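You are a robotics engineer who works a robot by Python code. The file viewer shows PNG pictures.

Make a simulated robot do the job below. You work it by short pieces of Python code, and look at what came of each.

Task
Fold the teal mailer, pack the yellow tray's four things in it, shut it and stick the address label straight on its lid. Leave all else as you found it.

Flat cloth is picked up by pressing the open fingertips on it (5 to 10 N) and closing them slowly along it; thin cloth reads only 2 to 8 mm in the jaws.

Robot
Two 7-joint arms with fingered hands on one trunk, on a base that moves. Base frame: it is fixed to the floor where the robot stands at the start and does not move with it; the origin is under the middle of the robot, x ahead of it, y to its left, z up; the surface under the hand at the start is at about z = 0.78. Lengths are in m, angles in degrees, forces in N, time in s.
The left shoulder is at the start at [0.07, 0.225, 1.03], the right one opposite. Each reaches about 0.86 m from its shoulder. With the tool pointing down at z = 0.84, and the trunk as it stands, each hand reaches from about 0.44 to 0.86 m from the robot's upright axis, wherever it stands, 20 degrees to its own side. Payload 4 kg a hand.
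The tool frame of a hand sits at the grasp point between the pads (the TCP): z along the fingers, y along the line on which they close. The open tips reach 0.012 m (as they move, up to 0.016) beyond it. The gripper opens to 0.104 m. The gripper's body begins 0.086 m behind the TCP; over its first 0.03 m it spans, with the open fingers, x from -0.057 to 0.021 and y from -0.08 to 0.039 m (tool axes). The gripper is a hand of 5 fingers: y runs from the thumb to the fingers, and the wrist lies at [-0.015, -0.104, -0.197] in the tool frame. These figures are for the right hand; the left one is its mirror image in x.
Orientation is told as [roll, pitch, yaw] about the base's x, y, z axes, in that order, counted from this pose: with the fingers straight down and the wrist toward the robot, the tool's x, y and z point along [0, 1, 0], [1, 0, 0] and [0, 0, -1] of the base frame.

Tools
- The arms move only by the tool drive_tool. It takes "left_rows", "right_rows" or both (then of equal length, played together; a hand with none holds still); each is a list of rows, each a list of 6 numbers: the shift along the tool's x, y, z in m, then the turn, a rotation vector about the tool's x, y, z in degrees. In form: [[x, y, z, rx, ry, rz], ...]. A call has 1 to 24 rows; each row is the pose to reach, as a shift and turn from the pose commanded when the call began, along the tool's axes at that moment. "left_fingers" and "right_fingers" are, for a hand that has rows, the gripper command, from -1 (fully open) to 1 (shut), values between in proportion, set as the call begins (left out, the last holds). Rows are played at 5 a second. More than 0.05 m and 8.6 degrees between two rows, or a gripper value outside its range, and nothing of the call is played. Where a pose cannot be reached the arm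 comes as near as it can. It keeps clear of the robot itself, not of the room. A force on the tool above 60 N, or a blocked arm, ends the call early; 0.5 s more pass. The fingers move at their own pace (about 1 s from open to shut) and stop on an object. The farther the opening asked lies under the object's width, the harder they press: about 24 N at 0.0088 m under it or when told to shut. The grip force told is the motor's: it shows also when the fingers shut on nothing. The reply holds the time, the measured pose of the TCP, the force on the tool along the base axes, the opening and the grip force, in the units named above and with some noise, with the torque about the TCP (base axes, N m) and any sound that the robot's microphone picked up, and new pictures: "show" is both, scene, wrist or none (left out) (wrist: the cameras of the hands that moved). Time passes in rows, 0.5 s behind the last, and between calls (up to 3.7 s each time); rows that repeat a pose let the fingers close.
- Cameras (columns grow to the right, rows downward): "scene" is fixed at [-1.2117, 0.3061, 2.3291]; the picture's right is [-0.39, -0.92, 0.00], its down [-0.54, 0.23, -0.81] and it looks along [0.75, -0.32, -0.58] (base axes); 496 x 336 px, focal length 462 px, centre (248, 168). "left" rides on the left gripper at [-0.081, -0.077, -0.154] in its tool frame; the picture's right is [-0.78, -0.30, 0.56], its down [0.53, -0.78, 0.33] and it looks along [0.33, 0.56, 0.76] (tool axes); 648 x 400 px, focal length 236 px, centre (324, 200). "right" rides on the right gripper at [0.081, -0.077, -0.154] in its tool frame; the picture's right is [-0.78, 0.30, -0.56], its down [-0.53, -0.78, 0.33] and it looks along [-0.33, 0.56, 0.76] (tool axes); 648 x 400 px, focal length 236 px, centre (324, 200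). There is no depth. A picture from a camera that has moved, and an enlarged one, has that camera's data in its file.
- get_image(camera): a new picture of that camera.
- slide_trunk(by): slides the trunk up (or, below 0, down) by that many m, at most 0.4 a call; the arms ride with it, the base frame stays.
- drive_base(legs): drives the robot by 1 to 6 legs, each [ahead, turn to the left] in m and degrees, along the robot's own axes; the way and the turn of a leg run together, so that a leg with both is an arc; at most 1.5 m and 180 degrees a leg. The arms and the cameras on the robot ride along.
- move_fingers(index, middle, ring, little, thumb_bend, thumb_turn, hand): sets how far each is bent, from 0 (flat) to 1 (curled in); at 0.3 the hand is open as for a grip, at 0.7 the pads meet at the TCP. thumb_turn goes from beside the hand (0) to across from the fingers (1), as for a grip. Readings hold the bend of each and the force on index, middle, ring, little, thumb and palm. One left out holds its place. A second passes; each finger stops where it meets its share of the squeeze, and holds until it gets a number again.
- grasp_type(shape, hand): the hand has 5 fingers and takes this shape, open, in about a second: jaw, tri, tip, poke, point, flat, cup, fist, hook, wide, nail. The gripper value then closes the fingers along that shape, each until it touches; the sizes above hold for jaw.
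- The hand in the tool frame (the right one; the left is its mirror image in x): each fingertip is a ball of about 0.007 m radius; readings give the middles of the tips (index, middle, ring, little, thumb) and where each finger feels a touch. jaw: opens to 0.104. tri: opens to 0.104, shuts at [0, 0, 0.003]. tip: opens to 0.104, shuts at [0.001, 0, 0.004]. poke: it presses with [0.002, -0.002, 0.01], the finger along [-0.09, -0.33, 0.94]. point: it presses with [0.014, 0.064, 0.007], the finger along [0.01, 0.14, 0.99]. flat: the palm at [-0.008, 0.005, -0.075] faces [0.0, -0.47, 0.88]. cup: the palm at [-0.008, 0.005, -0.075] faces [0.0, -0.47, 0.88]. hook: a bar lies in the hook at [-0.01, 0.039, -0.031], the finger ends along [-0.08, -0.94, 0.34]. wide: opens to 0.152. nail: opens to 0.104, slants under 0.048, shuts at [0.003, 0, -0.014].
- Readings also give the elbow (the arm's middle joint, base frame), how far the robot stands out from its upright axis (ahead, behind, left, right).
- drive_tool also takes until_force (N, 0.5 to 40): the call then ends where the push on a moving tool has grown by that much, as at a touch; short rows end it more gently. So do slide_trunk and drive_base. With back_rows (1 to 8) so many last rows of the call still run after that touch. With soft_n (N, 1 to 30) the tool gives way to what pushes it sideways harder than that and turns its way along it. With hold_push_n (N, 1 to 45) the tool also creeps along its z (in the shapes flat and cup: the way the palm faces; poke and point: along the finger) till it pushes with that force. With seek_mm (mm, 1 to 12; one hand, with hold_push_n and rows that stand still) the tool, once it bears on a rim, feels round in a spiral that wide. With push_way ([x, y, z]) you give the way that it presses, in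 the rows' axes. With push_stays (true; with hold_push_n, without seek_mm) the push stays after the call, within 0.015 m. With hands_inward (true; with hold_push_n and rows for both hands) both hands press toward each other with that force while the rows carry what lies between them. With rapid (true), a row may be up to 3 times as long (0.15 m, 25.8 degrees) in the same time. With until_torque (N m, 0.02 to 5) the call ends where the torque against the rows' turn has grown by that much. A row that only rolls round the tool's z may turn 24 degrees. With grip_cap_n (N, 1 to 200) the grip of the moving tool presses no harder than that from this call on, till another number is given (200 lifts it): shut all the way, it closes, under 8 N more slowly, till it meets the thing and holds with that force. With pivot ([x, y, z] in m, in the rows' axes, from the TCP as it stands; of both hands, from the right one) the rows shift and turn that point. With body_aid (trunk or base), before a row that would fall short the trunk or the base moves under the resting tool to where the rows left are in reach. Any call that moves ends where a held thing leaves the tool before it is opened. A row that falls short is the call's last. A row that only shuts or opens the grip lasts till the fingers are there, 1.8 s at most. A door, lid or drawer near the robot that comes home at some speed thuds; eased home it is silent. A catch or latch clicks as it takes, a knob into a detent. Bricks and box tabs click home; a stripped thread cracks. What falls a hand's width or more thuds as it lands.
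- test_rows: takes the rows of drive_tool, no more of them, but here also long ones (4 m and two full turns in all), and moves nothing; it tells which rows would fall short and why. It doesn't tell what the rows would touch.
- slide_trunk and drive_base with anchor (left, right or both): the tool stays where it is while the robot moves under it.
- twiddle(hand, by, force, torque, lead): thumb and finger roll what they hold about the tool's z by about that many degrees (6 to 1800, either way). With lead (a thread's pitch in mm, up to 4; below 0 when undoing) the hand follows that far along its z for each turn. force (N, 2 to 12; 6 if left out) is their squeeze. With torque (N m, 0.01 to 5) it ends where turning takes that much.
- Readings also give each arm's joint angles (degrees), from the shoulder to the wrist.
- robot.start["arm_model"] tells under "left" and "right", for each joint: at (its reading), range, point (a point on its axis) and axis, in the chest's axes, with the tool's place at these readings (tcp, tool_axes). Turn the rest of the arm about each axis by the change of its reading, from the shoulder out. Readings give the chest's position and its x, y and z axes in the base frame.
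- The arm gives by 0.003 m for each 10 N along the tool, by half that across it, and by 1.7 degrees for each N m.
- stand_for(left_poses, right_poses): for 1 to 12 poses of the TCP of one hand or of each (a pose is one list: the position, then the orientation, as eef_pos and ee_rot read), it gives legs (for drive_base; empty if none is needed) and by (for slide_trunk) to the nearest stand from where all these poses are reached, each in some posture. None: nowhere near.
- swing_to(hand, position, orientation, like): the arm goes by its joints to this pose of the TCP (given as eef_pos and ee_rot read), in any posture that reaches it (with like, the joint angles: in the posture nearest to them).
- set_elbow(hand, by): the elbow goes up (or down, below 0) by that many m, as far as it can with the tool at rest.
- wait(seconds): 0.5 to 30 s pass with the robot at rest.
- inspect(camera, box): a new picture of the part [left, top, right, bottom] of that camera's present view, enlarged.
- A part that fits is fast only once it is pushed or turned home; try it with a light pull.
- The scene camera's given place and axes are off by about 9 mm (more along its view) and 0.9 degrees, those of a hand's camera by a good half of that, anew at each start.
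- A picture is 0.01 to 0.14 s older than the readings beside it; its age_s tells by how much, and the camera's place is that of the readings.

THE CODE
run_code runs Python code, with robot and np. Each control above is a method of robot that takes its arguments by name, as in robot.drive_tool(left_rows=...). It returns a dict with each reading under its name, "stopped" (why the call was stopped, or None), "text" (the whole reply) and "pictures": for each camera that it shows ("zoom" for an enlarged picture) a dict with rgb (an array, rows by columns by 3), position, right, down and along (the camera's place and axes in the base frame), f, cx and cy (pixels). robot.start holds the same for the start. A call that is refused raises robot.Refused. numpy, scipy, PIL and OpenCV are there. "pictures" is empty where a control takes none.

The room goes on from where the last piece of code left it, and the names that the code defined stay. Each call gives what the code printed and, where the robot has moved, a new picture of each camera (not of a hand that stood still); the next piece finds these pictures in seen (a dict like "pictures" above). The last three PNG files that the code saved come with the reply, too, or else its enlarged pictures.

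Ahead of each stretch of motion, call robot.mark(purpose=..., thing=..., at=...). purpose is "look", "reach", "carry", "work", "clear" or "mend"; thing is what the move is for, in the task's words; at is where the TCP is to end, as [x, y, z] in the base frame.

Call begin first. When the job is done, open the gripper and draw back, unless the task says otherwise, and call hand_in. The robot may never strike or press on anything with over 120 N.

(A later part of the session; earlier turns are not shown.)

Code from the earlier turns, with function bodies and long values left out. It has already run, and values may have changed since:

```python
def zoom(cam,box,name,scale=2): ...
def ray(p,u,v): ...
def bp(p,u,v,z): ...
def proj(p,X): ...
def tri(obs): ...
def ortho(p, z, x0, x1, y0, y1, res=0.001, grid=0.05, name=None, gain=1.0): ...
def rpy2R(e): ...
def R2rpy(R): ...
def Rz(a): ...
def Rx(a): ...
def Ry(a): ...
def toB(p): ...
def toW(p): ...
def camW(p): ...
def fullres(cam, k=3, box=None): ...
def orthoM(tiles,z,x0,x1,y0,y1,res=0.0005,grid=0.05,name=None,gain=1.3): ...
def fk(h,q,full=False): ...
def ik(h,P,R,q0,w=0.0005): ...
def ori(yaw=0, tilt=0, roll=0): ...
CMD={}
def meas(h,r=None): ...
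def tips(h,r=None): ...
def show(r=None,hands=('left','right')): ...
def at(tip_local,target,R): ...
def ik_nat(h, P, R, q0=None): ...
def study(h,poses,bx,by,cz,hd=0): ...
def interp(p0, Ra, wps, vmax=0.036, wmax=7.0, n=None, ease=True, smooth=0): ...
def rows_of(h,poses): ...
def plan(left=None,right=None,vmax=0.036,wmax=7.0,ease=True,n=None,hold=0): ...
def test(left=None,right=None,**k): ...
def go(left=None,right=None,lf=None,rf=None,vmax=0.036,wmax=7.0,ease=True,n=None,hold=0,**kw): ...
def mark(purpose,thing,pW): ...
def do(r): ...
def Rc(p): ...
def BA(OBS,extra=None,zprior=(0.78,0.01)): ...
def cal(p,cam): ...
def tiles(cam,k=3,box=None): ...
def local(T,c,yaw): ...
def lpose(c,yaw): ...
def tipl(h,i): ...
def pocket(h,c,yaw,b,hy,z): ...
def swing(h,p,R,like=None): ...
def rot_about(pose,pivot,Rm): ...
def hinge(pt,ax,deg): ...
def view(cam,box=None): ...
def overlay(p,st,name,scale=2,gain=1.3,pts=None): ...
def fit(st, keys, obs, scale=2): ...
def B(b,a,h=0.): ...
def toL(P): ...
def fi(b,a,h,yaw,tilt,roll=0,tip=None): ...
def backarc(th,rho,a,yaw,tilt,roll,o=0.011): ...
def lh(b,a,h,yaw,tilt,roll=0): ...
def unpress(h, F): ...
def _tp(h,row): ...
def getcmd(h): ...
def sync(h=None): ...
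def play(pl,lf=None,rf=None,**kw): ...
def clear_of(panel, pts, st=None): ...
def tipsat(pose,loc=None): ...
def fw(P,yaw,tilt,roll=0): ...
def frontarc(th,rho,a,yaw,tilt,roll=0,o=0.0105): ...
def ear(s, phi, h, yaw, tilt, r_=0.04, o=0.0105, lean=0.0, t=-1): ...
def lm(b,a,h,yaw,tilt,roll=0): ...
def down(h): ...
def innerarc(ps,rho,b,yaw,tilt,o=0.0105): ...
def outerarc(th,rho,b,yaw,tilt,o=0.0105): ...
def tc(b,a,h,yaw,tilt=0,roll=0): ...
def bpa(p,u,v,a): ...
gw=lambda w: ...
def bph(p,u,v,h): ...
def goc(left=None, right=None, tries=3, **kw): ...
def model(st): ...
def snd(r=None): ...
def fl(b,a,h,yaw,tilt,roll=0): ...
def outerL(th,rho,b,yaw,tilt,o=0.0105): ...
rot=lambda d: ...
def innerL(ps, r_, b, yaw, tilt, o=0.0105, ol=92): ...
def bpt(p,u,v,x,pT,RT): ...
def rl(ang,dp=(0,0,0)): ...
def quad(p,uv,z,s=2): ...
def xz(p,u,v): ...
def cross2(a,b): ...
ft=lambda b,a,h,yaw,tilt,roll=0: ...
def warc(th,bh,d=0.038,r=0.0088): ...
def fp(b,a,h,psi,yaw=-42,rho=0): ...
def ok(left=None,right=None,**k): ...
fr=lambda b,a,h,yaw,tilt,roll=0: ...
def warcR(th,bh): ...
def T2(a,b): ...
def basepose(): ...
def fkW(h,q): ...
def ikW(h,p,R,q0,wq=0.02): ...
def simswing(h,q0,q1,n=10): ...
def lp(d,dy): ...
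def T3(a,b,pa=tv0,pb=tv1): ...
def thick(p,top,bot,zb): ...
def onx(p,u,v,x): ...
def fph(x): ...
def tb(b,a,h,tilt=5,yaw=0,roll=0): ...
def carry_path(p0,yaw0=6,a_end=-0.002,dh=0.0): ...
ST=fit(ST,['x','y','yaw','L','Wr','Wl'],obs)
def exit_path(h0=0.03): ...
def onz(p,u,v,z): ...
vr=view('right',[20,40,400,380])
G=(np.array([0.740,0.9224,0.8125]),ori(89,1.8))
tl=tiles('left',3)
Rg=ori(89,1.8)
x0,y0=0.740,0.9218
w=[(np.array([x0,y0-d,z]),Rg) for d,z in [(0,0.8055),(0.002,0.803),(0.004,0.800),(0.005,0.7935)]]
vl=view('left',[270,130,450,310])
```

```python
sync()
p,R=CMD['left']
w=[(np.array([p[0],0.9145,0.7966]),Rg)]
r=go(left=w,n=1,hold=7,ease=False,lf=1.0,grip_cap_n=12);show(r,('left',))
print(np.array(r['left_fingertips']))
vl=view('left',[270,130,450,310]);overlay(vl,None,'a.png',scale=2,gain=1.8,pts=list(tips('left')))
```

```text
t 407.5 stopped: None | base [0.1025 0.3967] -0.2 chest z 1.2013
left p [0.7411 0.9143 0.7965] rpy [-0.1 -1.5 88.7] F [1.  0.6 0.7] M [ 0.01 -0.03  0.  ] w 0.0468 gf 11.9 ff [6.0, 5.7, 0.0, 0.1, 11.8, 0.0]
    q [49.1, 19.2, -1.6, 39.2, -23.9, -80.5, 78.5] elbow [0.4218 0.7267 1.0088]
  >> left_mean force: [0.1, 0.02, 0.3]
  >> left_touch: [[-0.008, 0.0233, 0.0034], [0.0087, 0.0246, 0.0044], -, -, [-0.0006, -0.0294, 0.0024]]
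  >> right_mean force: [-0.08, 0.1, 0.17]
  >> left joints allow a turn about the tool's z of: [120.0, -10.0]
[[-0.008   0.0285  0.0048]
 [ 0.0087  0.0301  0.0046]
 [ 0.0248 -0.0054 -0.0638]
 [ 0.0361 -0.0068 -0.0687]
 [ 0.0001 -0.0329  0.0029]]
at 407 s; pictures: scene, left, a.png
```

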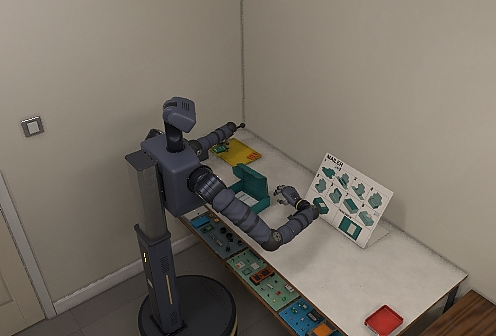

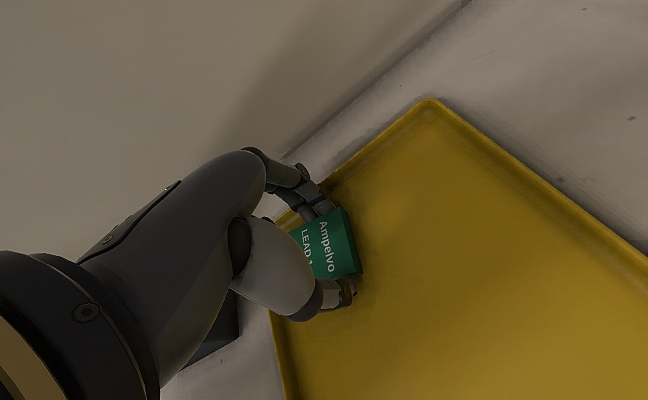

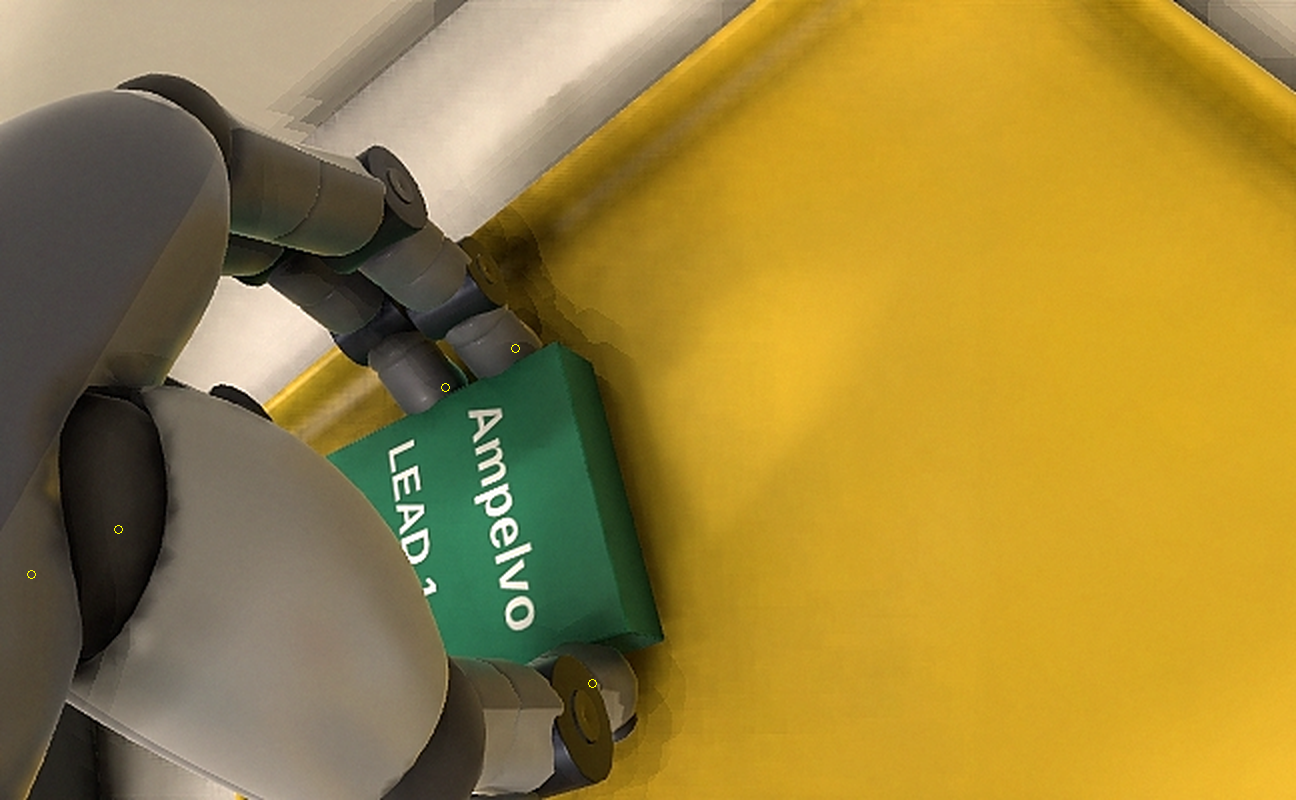

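```python
sync()
w=[(np.array([0.741,0.912,0.812]),ori(89,1.8)),(np.array([0.735,0.895,0.84]),ori(84,1.5)),(np.array([0.715,0.85,0.858]),ori(72,1)),(np.array([0.655,0.78,0.868]),ori(50,1)),tb(0.03,0.27,0.088,1,22),tb(-0.03,0.2,0.090,0,15)]
if ok(left=w,n=18):
    mark('carry','green lead box into the mailer',B(0,0.008,0.027))
    r=goc(left=w,n=18);show(r,('left',))
print(np.array(r['left_fingertips']))
vl=view('left');overlay(vl,ST,'a.png',scale=2,gain=1.5,pts=list(tips('left')))
vr=view('right',[20,40,400,380]);overlay(vr,ST,'c.png')
```

```text
every row is in reach
t 411.6 stopped: None | base [0.1025 0.3967] -0.2 chest z 1.2013
left p [0.4893 0.614  0.8719] rpy [ 0.   0.1 21.1] F [ 0.4 -0.   0.3] M [ 0.01 -0.    0.02] w 0.0457 gf 12.3 ff [5.7, 5.7, 0.0, 0.0, 11.4, 0.0]
    q [-3.7, 19.1, -16.7, 141.0, -7.8, -103.7, 40.5] elbow [0.1753 0.7234 0.8837]
  >> left_touch: [[-0.0074, 0.0226, 0.0043], [0.0096, 0.0256, 0.0036], -, -, [-0.0008, -0.0279, 0.0026]]
  >> left joints allow a turn about the tool's z of: [280.0, -40.0]
[[-0.008   0.0285  0.0048]
 [ 0.0087  0.0301  0.0046]
 [ 0.0251 -0.0035 -0.0647]
 [ 0.0371 -0.006  -0.0701]
 [ 0.0001 -0.0329  0.0029]]
at 412 s; pictures: scene, left, a.png, c.png
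```

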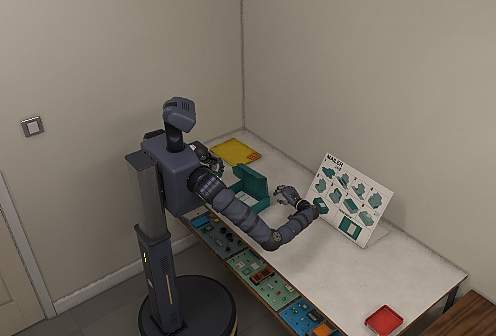

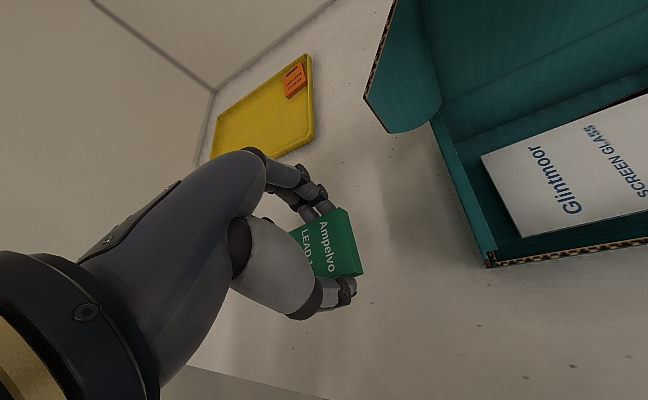

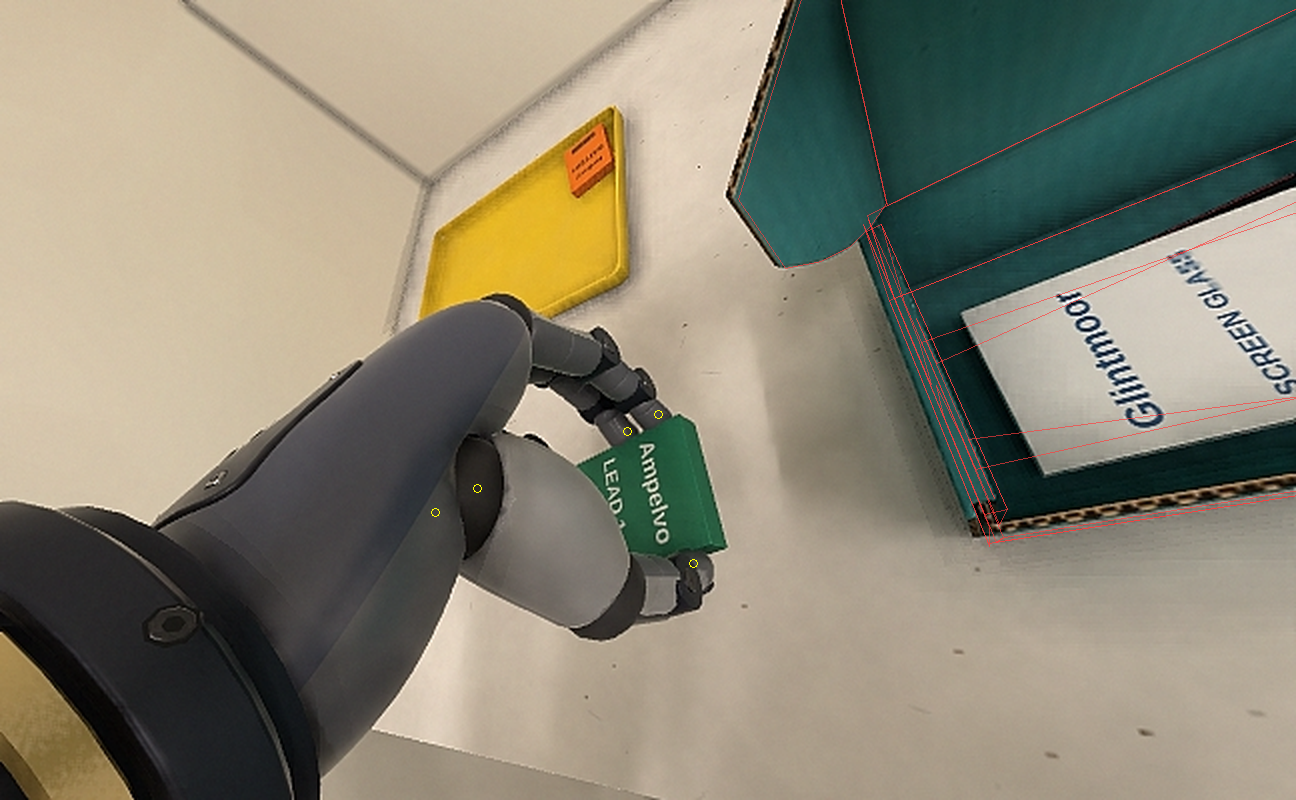

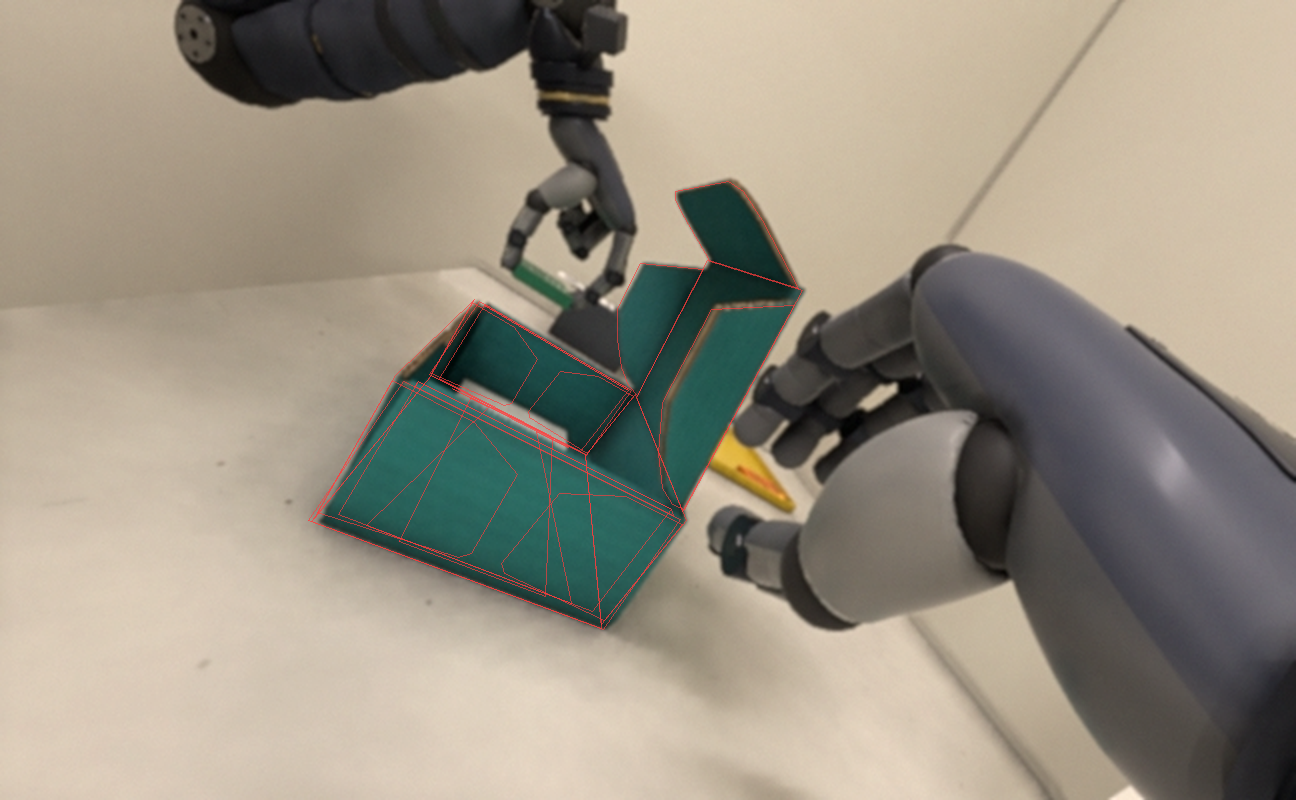

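```python
a0=0.006
w=[tb(-0.050,0.14,0.090,1,13),tb(-0.052,0.06,0.090,3,8),tb(-0.040,a0+0.004,0.090,5,5),tb(-0.013,a0,0.086,5,5),tb(-0.003,a0,0.068,4,5),tb(0.0,a0,0.050,2,5),tb(0.001,a0,0.036,1.8,5)]
if ok(left=w,n=18):
    r=goc(left=w,n=18);show(r,('left',))
    if not r['stopped']:
        r=go(left=[tb(0.001,a0,0.021,1.8,5)],n=5,ease=False,until_force=1.5);show(r,('left',))
print(toL(meas('left')[0]))
vl=view('left');overlay(vl,ST,'a.png',scale=2,gain=1.5)
vr=view('right',[20,40,400,380]);overlay(vr,ST,'c.png')
```

```text
every row is in reach
t 415.6 stopped: None | base [0.1025 0.3967] -0.2 chest z 1.2009
left p [0.5401 0.4233 0.8179] rpy [ 0.  -1.7 10.8] F [ 0.2 -0.1 -0.5] M [-0.02 -0.01 -0.02] w 0.0457 gf 11.9 ff [5.8, 5.7, 0.0, 0.0, 11.3, 0.0]
    q [8.1, 1.9, -42.6, 115.3, -24.0, -95.3, 47.2] elbow [0.233  0.6207 0.8797]
  >> left_touch: [[-0.0081, 0.0224, 0.0047], [0.0093, 0.0254, 0.004], -, -, [-0.0013, -0.0273, 0.0029]]
  >> left joints allow a turn about the tool's z of: [260.0, -20.0]
t 417.0 stopped: stopped in row 4 (left hand): the force on the tool changed by as much as was asked; the commanded pose now lies on the row's line, as far along as the tool got | base [0.1025 0.3967] -0.2 chest z 1.2009
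left p [0.5395 0.424  0.811 ] rpy [ 0.  -1.7 10.8] F [ 0.7 -0.2  0.2] M [0.01 0.04 0.03] w 0.0457 gf 11.6 ff [5.7, 5.7, 0.0, 0.0, 12.0, 0.0]
    q [7.5, 2.2, -42.6, 114.4, -24.1, -94.0, 47.7] elbow [0.2318 0.6178 0.8746]
  >> left_touch: [[-0.0091, 0.0238, 0.0048], [0.0096, 0.0264, 0.0041], -, -, [-0.0014, -0.0293, 0.0046]]
  >> left joints allow a turn about the tool's z of: [260.0, -20.0]
  >> stopped in row 4 (left hand): the force on the tool changed by as much as was asked; the commanded pose now lies on the row's line, as far along as the tool got
[0.0006 0.0057 0.0285]
at 417 s; pictures: scene, left, a.png, c.png
```

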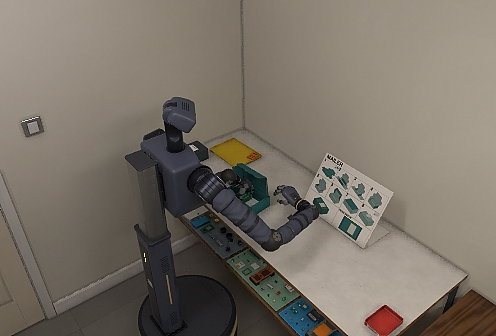

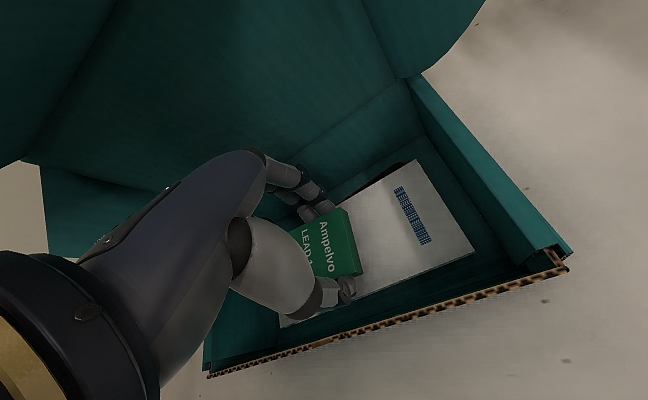

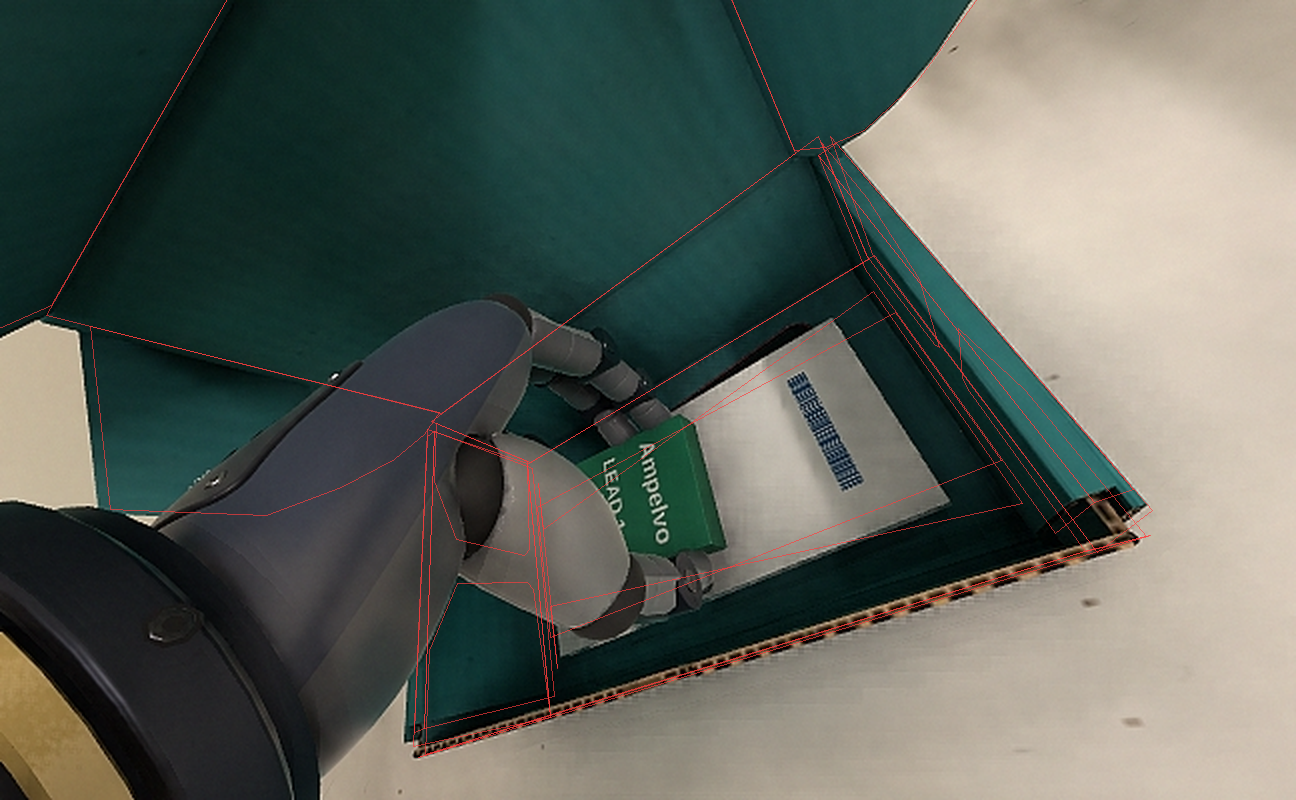

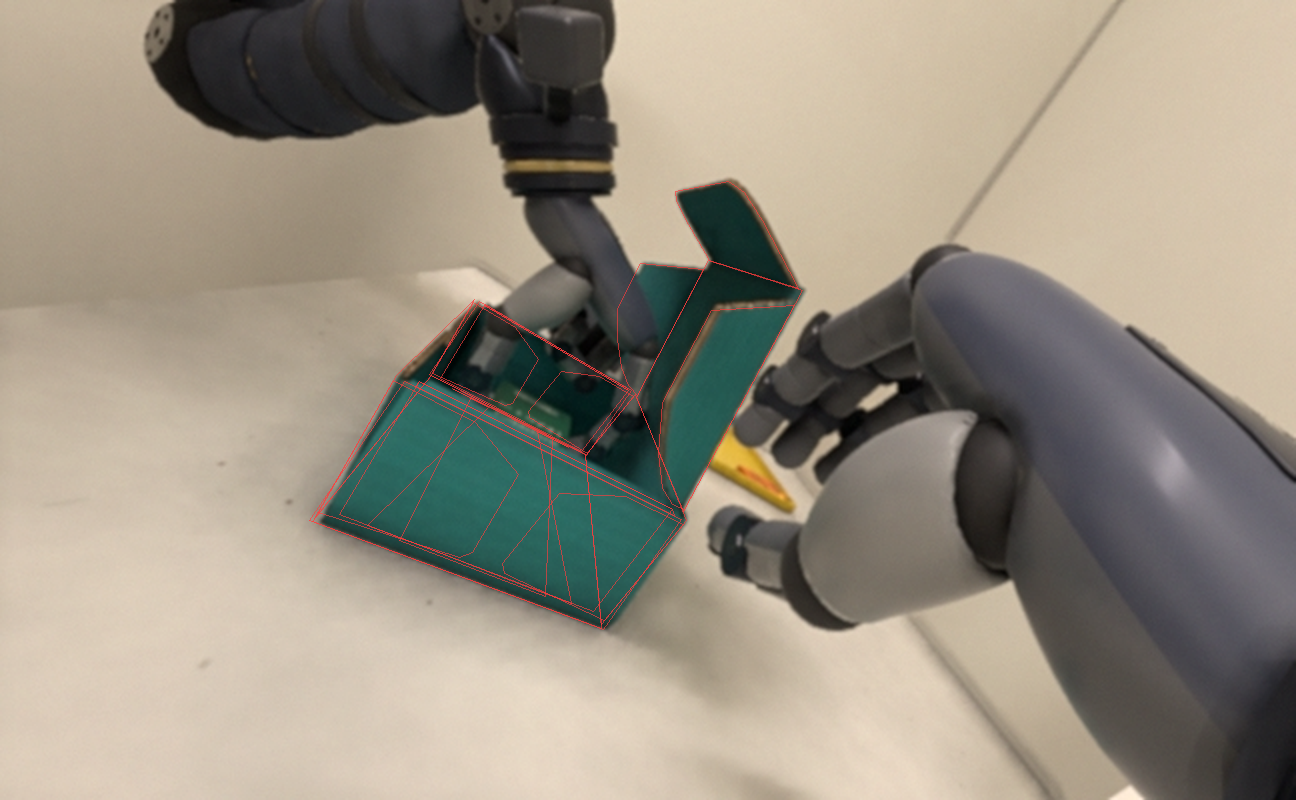

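```python
sync()
mark('clear','green lead box',B(0,0.006,0.04))
r=go(left=[tb(0.001,a0,0.031,1.8,5)],n=3,ease=False,lf=gw(0.066));show(r,('left',))
BP=(np.array([0.822,0.736,0.835]),ori(14,1.8))
ex=[tb(0.0,a0,0.045,3,4),tb(-0.003,a0,0.062,6,3),tb(-0.011,a0,0.085,10,3),tb(-0.045,0.012,0.090,9,4),tb(-0.054,0.06,0.090,4,8),tb(-0.052,0.14,0.088,1,14),tb(-0.03,0.2,0.088,0,14),tb(0.04,0.265,0.085,0,11),(np.array([0.70,0.728,0.86]),ori(15,1)),BP]
if r['left_grip_width']>0.054 and ok(left=ex,n=24):
    mark('reach','orange battery in the yellow tray',BP[0])
    r=goc(left=ex,n=24);show(r,('left',))
    tl=tiles('left',3)
    orthoM(tl,0.792,0.76,0.90,0.67,0.81,res=0.00016,grid=0.01,name='b.png',gain=1.5)
    vr=view('right',[20,40,400,380]);overlay(vr,ST,'c.png')
    print(tips('left'))
```

```text
t 419.1 stopped: None | base [0.1025 0.3967] -0.2 chest z 1.2009
left p [0.5407 0.4241 0.8126] rpy [-0.  -1.8 10.9] F [-0.6 -0.9 -1.3] M [ 0.01 -0.01  0.03] w 0.0659 gf 0.0 ff [0.1, 1.0, 0.0, 0.1, 0.0, 0.1]
    q [7.6, 2.1, -42.6, 114.8, -24.1, -94.3, 47.5] elbow [0.2316 0.6187 0.8739]
  >> left_touch: [-, [0.0081, 0.0669, -0.038], -, -, -]
  >> left joints allow a turn about the tool's z of: [260.0, -20.0]
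every row is in reach
t 424.2 stopped: None | base [0.1025 0.3967] -0.2 chest z 1.2008
left p [0.8217 0.7353 0.8346] rpy [-0.2 -1.8 13.7] F [-0.2  0.3 -0.5] M [0.   0.04 0.01] w 0.0663 gf 0.0 ff [0.0, 0.0, 0.0, 0.0, 0.0, 0.0]
    q [43.4, 18.6, -11.9, 60.2, 12.2, -64.0, 16.0] elbow [0.4026 0.7194 0.9872]
  >> left joints allow a turn about the tool's z of: [60.0, -70.0]
[[0.8624 0.7369 0.8314]
 [0.8585 0.7532 0.8314]
 [0.8078 0.7573 0.8895]
 [0.8039 0.7678 0.896 ]
 [0.7823 0.7256 0.8308]]
at 424 s; pictures: scene, left, b.png, c.png
```

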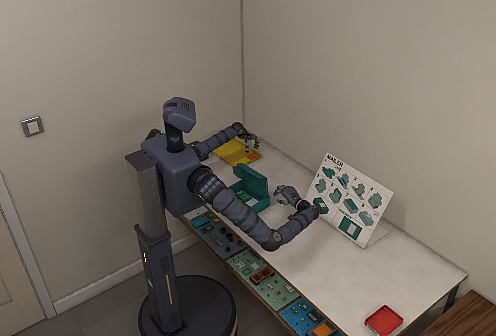

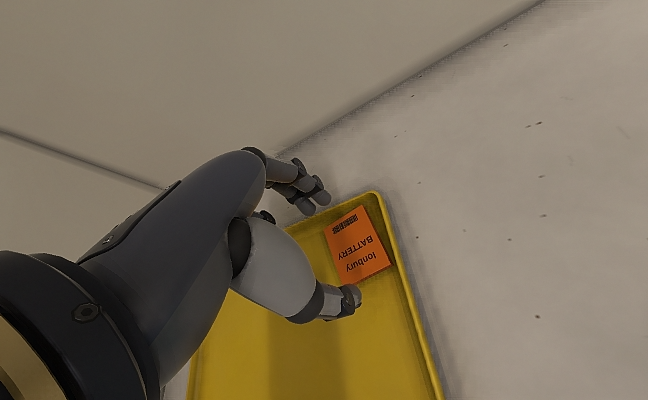

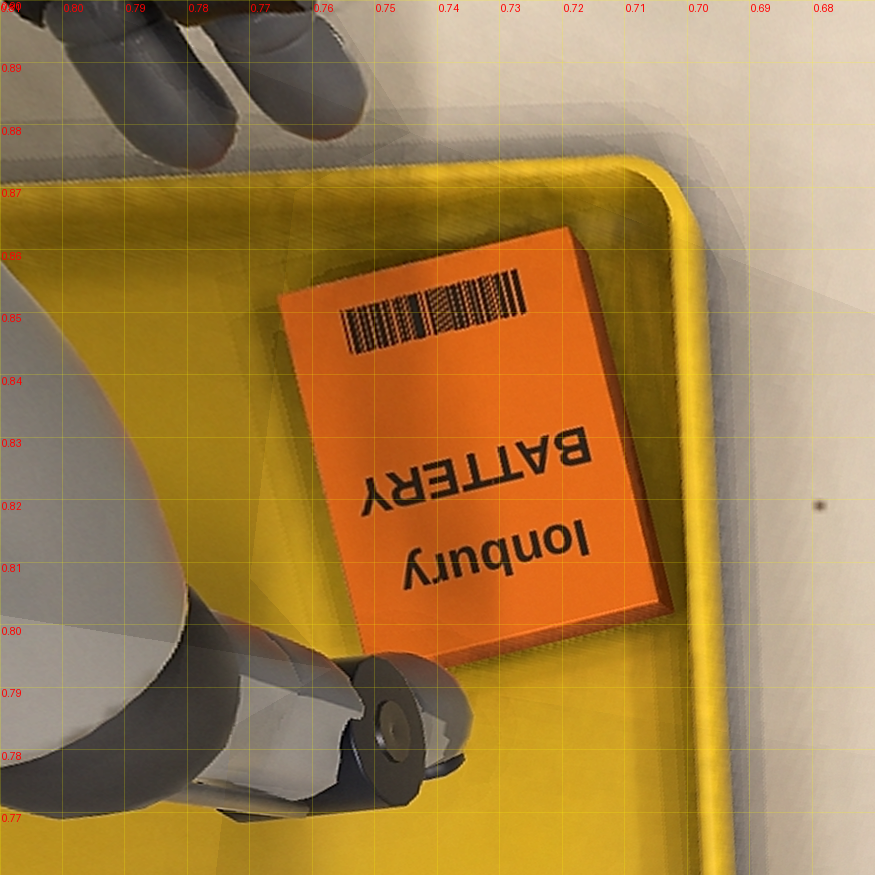

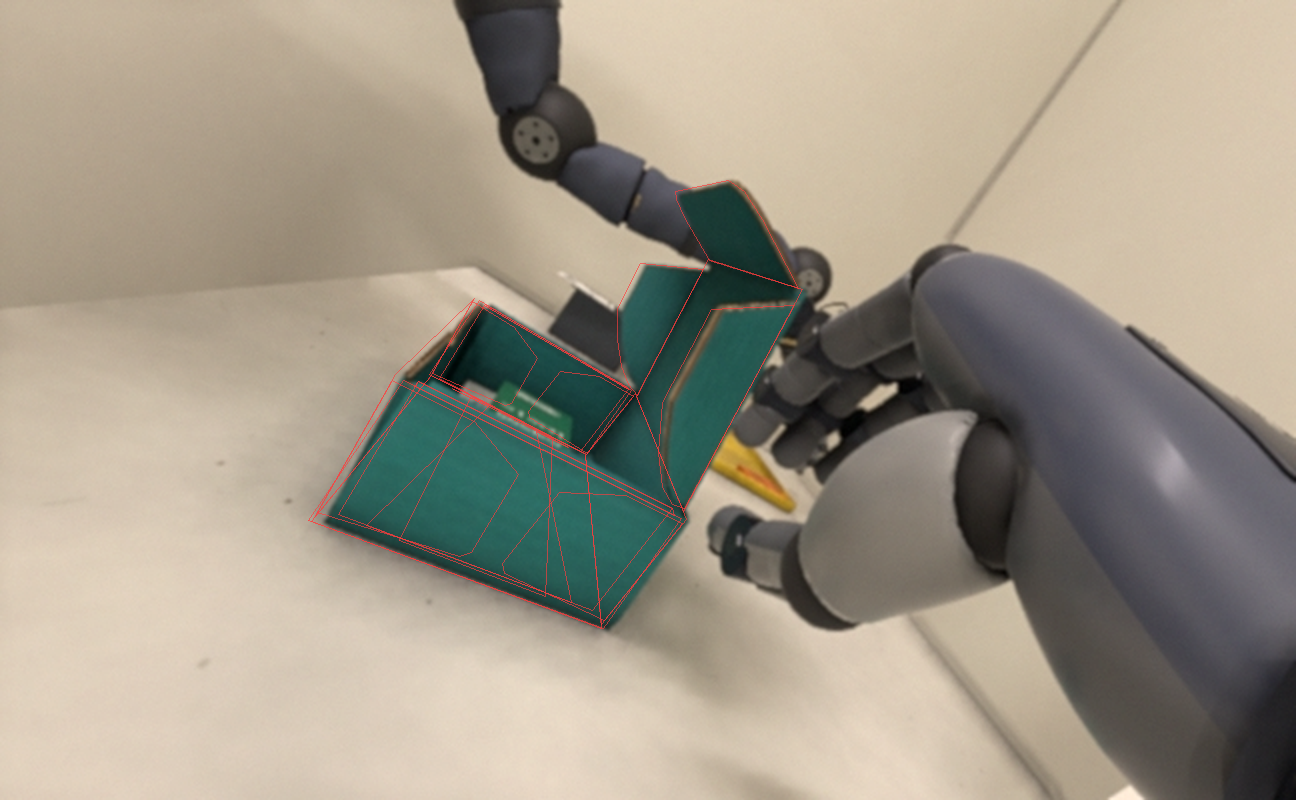

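```python
Rb=ori(9.3,1.8)
w=[(np.array([0.8210,0.7462,0.812]),Rb)]
if ok(left=w):
    mark('reach','orange battery in the yellow tray',[0.815,0.745,0.796])
    r=go(left=w,n=4);show(r,('left',))
    print(tips('left'))
    vl=view('left',[270,150,420,300]);overlay(vl,None,'a.png',scale=2,gain=1.6,pts=list(tips('left')))
    tl=tiles('left',3)
    orthoM(tl,0.792,0.76,0.90,0.67,0.81,res=0.00016,grid=0.01,name='b.png',gain=1.5)
```

```text
every row is in reach
t 425.4 stopped: None | base [0.1025 0.3967] -0.2 chest z 1.2008
left p [0.8209 0.7468 0.8115] rpy [ 0.  -1.7  9.4] F [-0.  -0.1  0. ] M [-0.02  0.04 -0.02] w 0.0663 gf 0.2 ff [0.0, 0.0, 0.0, 0.0, 0.0, 0.0]
    q [42.9, 19.7, -11.8, 56.0, 16.9, -58.9, 9.1] elbow [0.3985 0.725  0.9864]
  >> left joints allow a turn about the tool's z of: [50.0, -70.0]
[[0.8616 0.7454 0.8082]
 [0.859  0.762  0.8083]
 [0.8089 0.7697 0.8665]
 [0.8058 0.7804 0.873 ]
 [0.7809 0.7401 0.8078]]
at 425 s; pictures: scene, left, a.png, b.png
```

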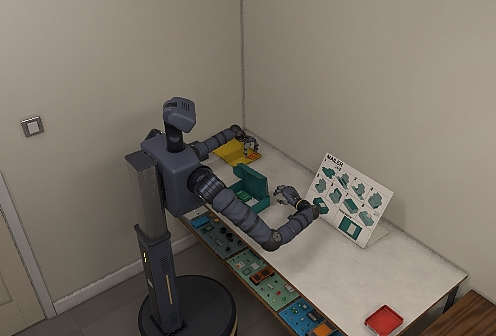

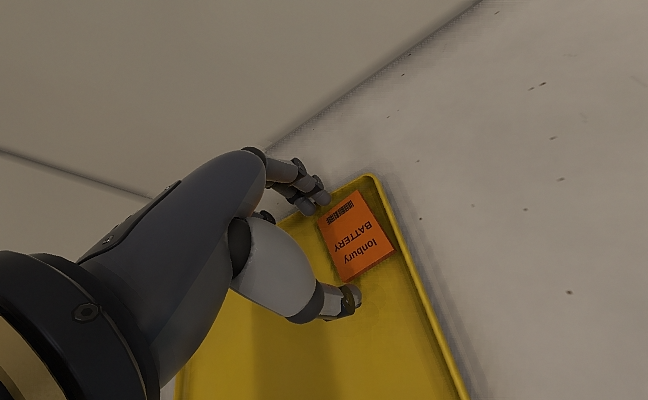

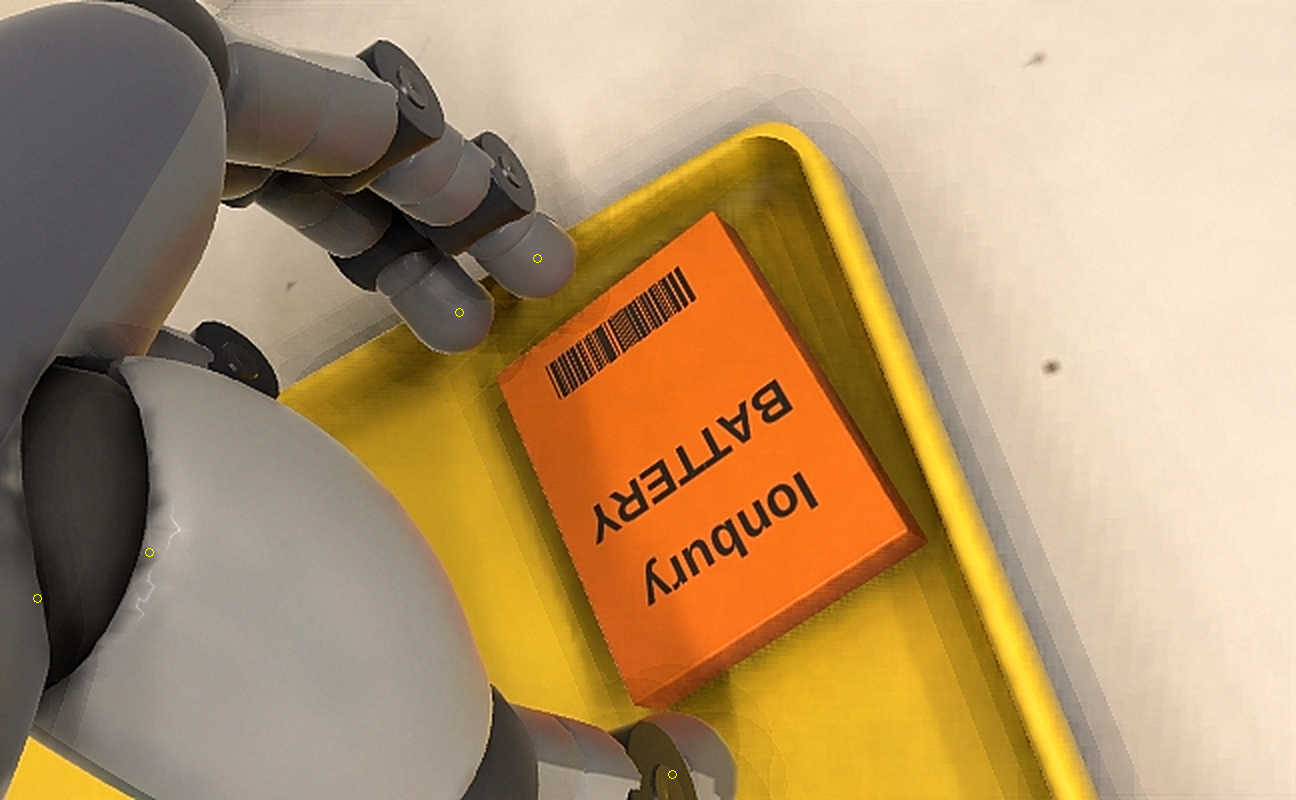

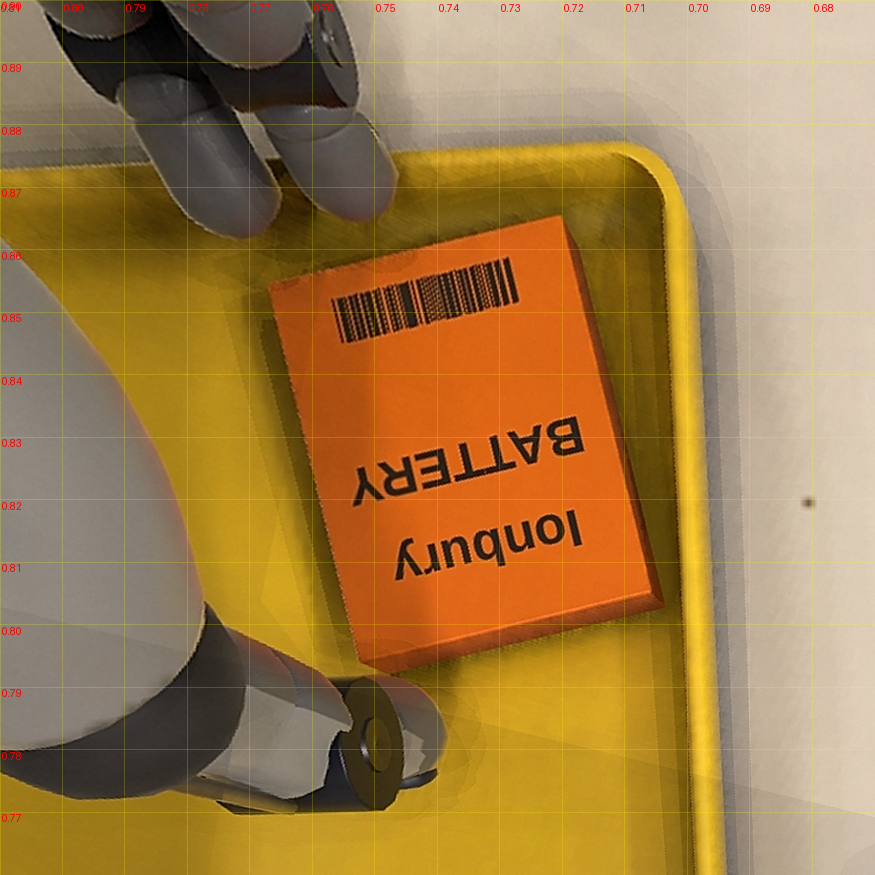

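```python
w=[(np.array([0.8220,0.7455,0.806]),Rb),(np.array([0.8218,0.7455,0.8005]),Rb)]
r=go(left=w,n=6,ease=False,until_force=1.0);show(r,('left',))
print(tips('left'))
vl=view('left',[270,150,420,300]);overlay(vl,None,'a.png',scale=2,gain=1.6,pts=list(tips('left')))
```

```text
t 427.1 stopped: None | base [0.1025 0.3967] -0.2 chest z 1.2008
left p [0.8212 0.7448 0.8004] rpy [-0.1 -1.8  9.4] F [-0.4 -0.2  0.2] M [-0.   -0.04  0.02] w 0.0661 gf 0.0 ff [0.7, 0.1, 0.1, 0.0, 0.0, 0.0]
    q [42.9, 19.2, -11.9, 54.0, 16.7, -56.9, 8.9] elbow [0.4033 0.7252 0.9865]
  >> left_touch: [[-0.0088, 0.036, 0.0088], -, -, -, -]
  >> left joints allow a turn about the tool's z of: [40.0, -70.0]
[[0.862  0.7433 0.7972]
 [0.8593 0.7599 0.7972]
 [0.8091 0.7677 0.8553]
 [0.806  0.7785 0.8619]
 [0.7812 0.7381 0.7966]]
at 427 s; pictures: scene, left, a.png
```

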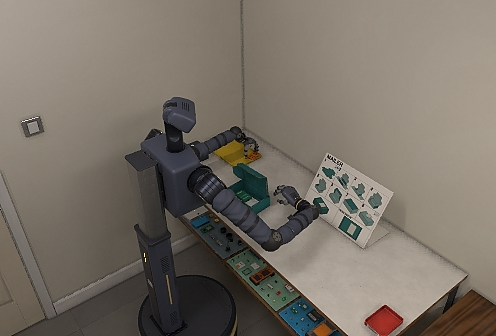

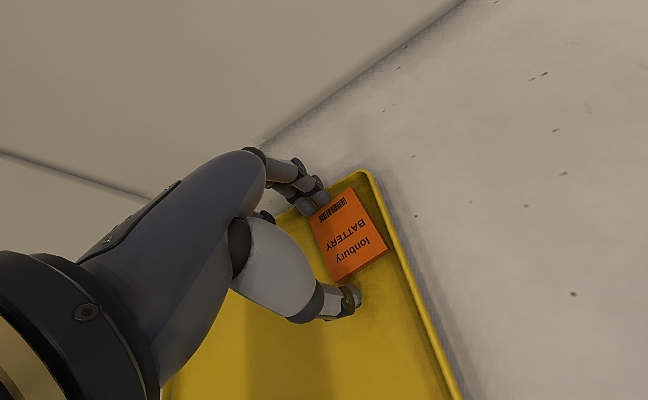

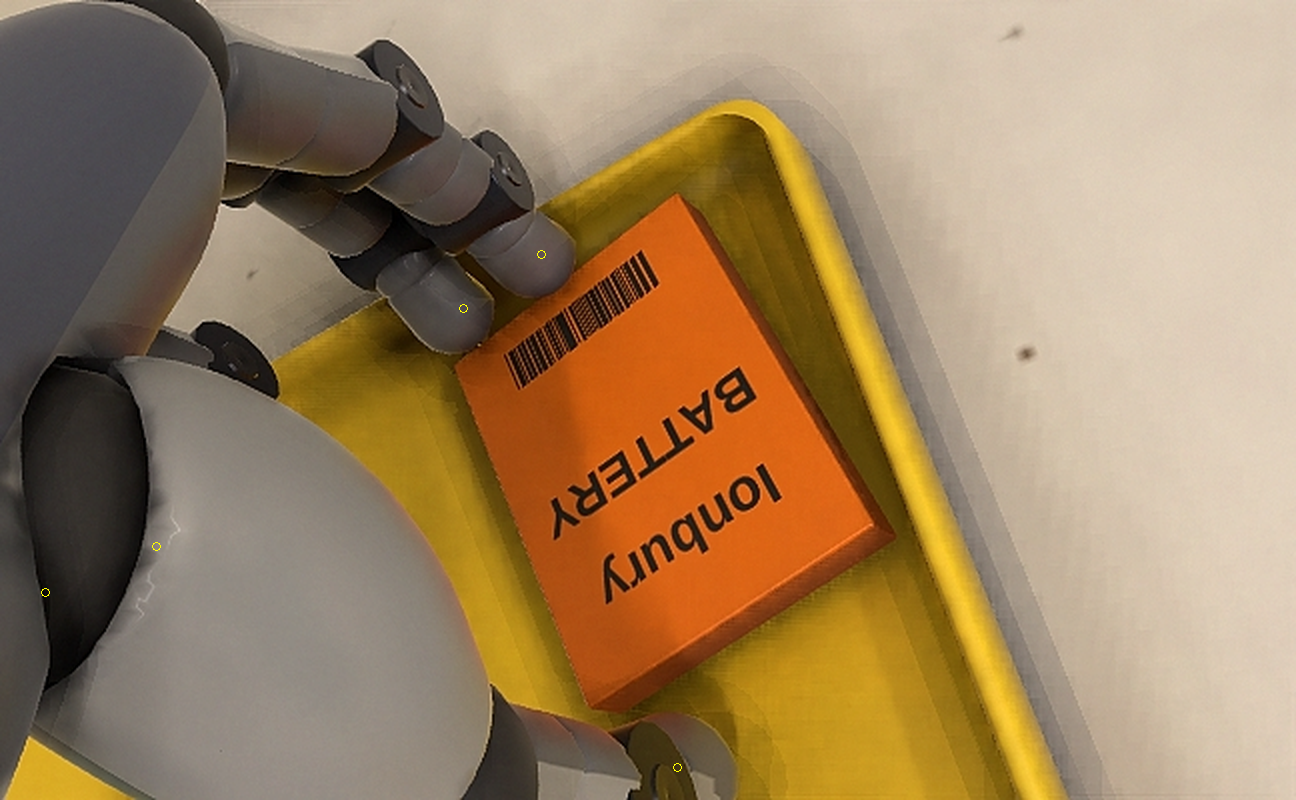

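```python
w=[(np.array([0.8175,0.7462,0.8005]),Rb),(np.array([0.8145,0.7467,0.7985]),Rb),(np.array([0.8125,0.747,0.793]),Rb)]
r=go(left=w,n=8,ease=False,until_force=2.0);show(r,('left',))
print(tips('left'))
vl=view('left',[270,150,420,300]);overlay(vl,None,'a.png',scale=2,gain=1.6,pts=list(tips('left')))
```

```text
t 429.2 stopped: stopped in row 8 (left hand): the force on the tool changed by as much as was asked; the commanded pose now lies on the row's line, as far along as the tool got | base [0.1025 0.3967] -0.2 chest z 1.2007
left p [0.8128 0.747  0.7969] rpy [-0.1 -1.6  9.3] F [ 0.4 -0.5  1.1] M [-0.05  0.02 -0.02] w 0.0658 gf 0.0 ff [0.0, 0.1, 0.1, 0.0, 0.4, 0.0]
    q [40.9, 19.9, -11.5, 56.7, 16.8, -57.8, 9.3] elbow [0.3938 0.7287 0.9777]
  >> left_touch: [-, -, -, -, [-0.0038, -0.0464, 0.0109]]
  >> left joints allow a turn about the tool's z of: [50.0, -70.0]
  >> stopped in row 8 (left hand): the force on the tool changed by as much as was asked; the commanded pose now lies on the row's line, as far along as the tool got
[[0.8535 0.7454 0.7935]
 [0.8509 0.762  0.7936]
 [0.8009 0.77   0.8519]
 [0.7979 0.7807 0.8584]
 [0.7728 0.7403 0.7933]]
at 429 s; pictures: scene, left, a.png
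```

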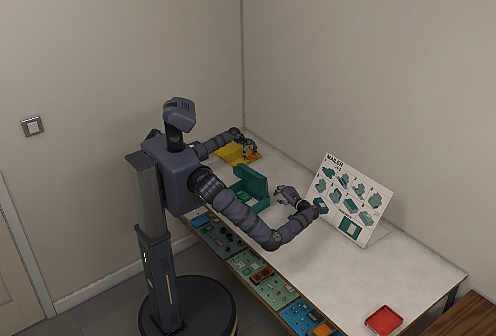

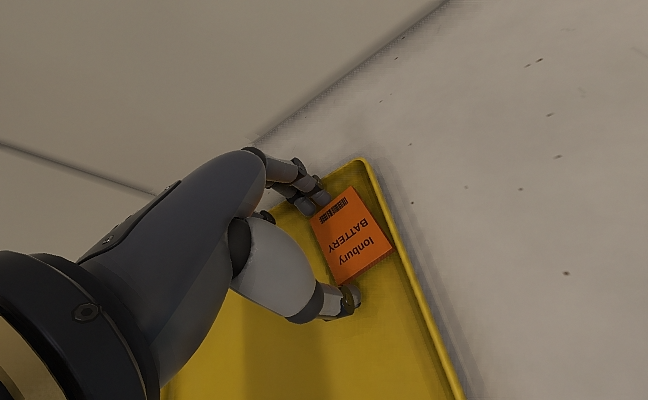

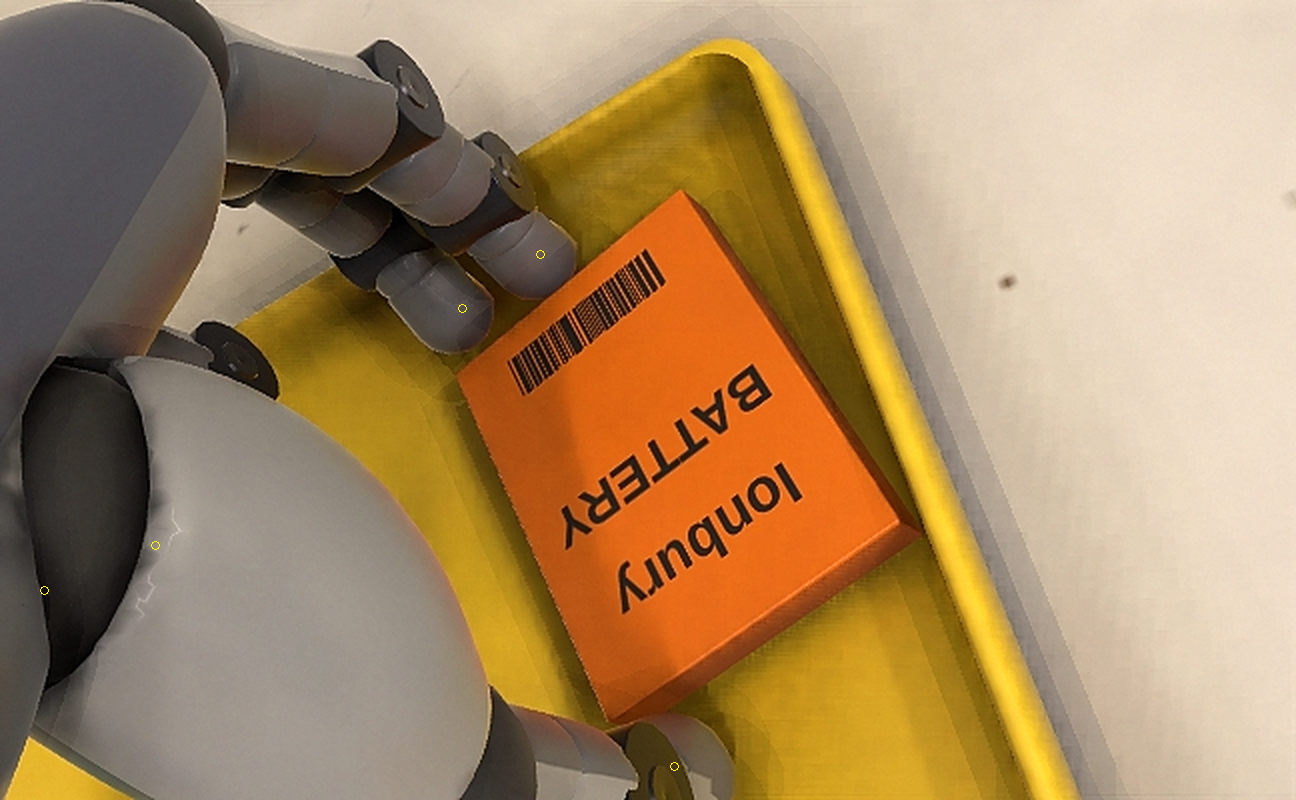

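```python
sync()
Rb2=ori(13.5,1.0)
w=[(np.array([0.8135,0.7415,0.7972]),Rb2)]
r=go(left=w,n=2,ease=False)
r=go(left=[(np.array([0.8135,0.7415,0.7957]),Rb2)],n=1,hold=7,ease=False,lf=1.0,grip_cap_n=10);show(r,('left',))
print(np.array(r['left_fingertips']))
vl=view('left',[270,150,420,300]);overlay(vl,None,'a.png',scale=2,gain=1.6,pts=list(tips('left')))
```

```text
t 431.9 stopped: None | base [0.1025 0.3967] -0.2 chest z 1.2008
left p [0.8129 0.7409 0.7968] rpy [ 0.  -1.  13.5] F [0.6 0.5 1.8] M [-0.02  0.1   0.03] w 0.0562 gf 10.7 ff [5.0, 4.7, 0.1, 0.0, 11.7, 0.0]
    q [41.2, 18.4, -11.6, 56.7, 12.5, -59.3, 15.0] elbow [0.3961 0.7211 0.9771]
  >> left_mean force: [-0.28, 0.09, 1.72]
  >> left_touch: [[-0.0085, 0.0304, 0.0042], [0.0083, 0.0302, 0.0035], -, -, [-0.0001, -0.0339, 0.0048]]
  >> right_mean force: [-0.26, 0.14, 0.01]
  >> left joints allow a turn about the tool's z of: [50.0, -60.0]
[[-0.009   0.0359  0.0036]
 [ 0.0095  0.035   0.0044]
 [ 0.0254 -0.0061 -0.0646]
 [ 0.0368 -0.006  -0.0688]
 [ 0.0002 -0.0377  0.0034]]
at 432 s; pictures: scene, left, a.png
```

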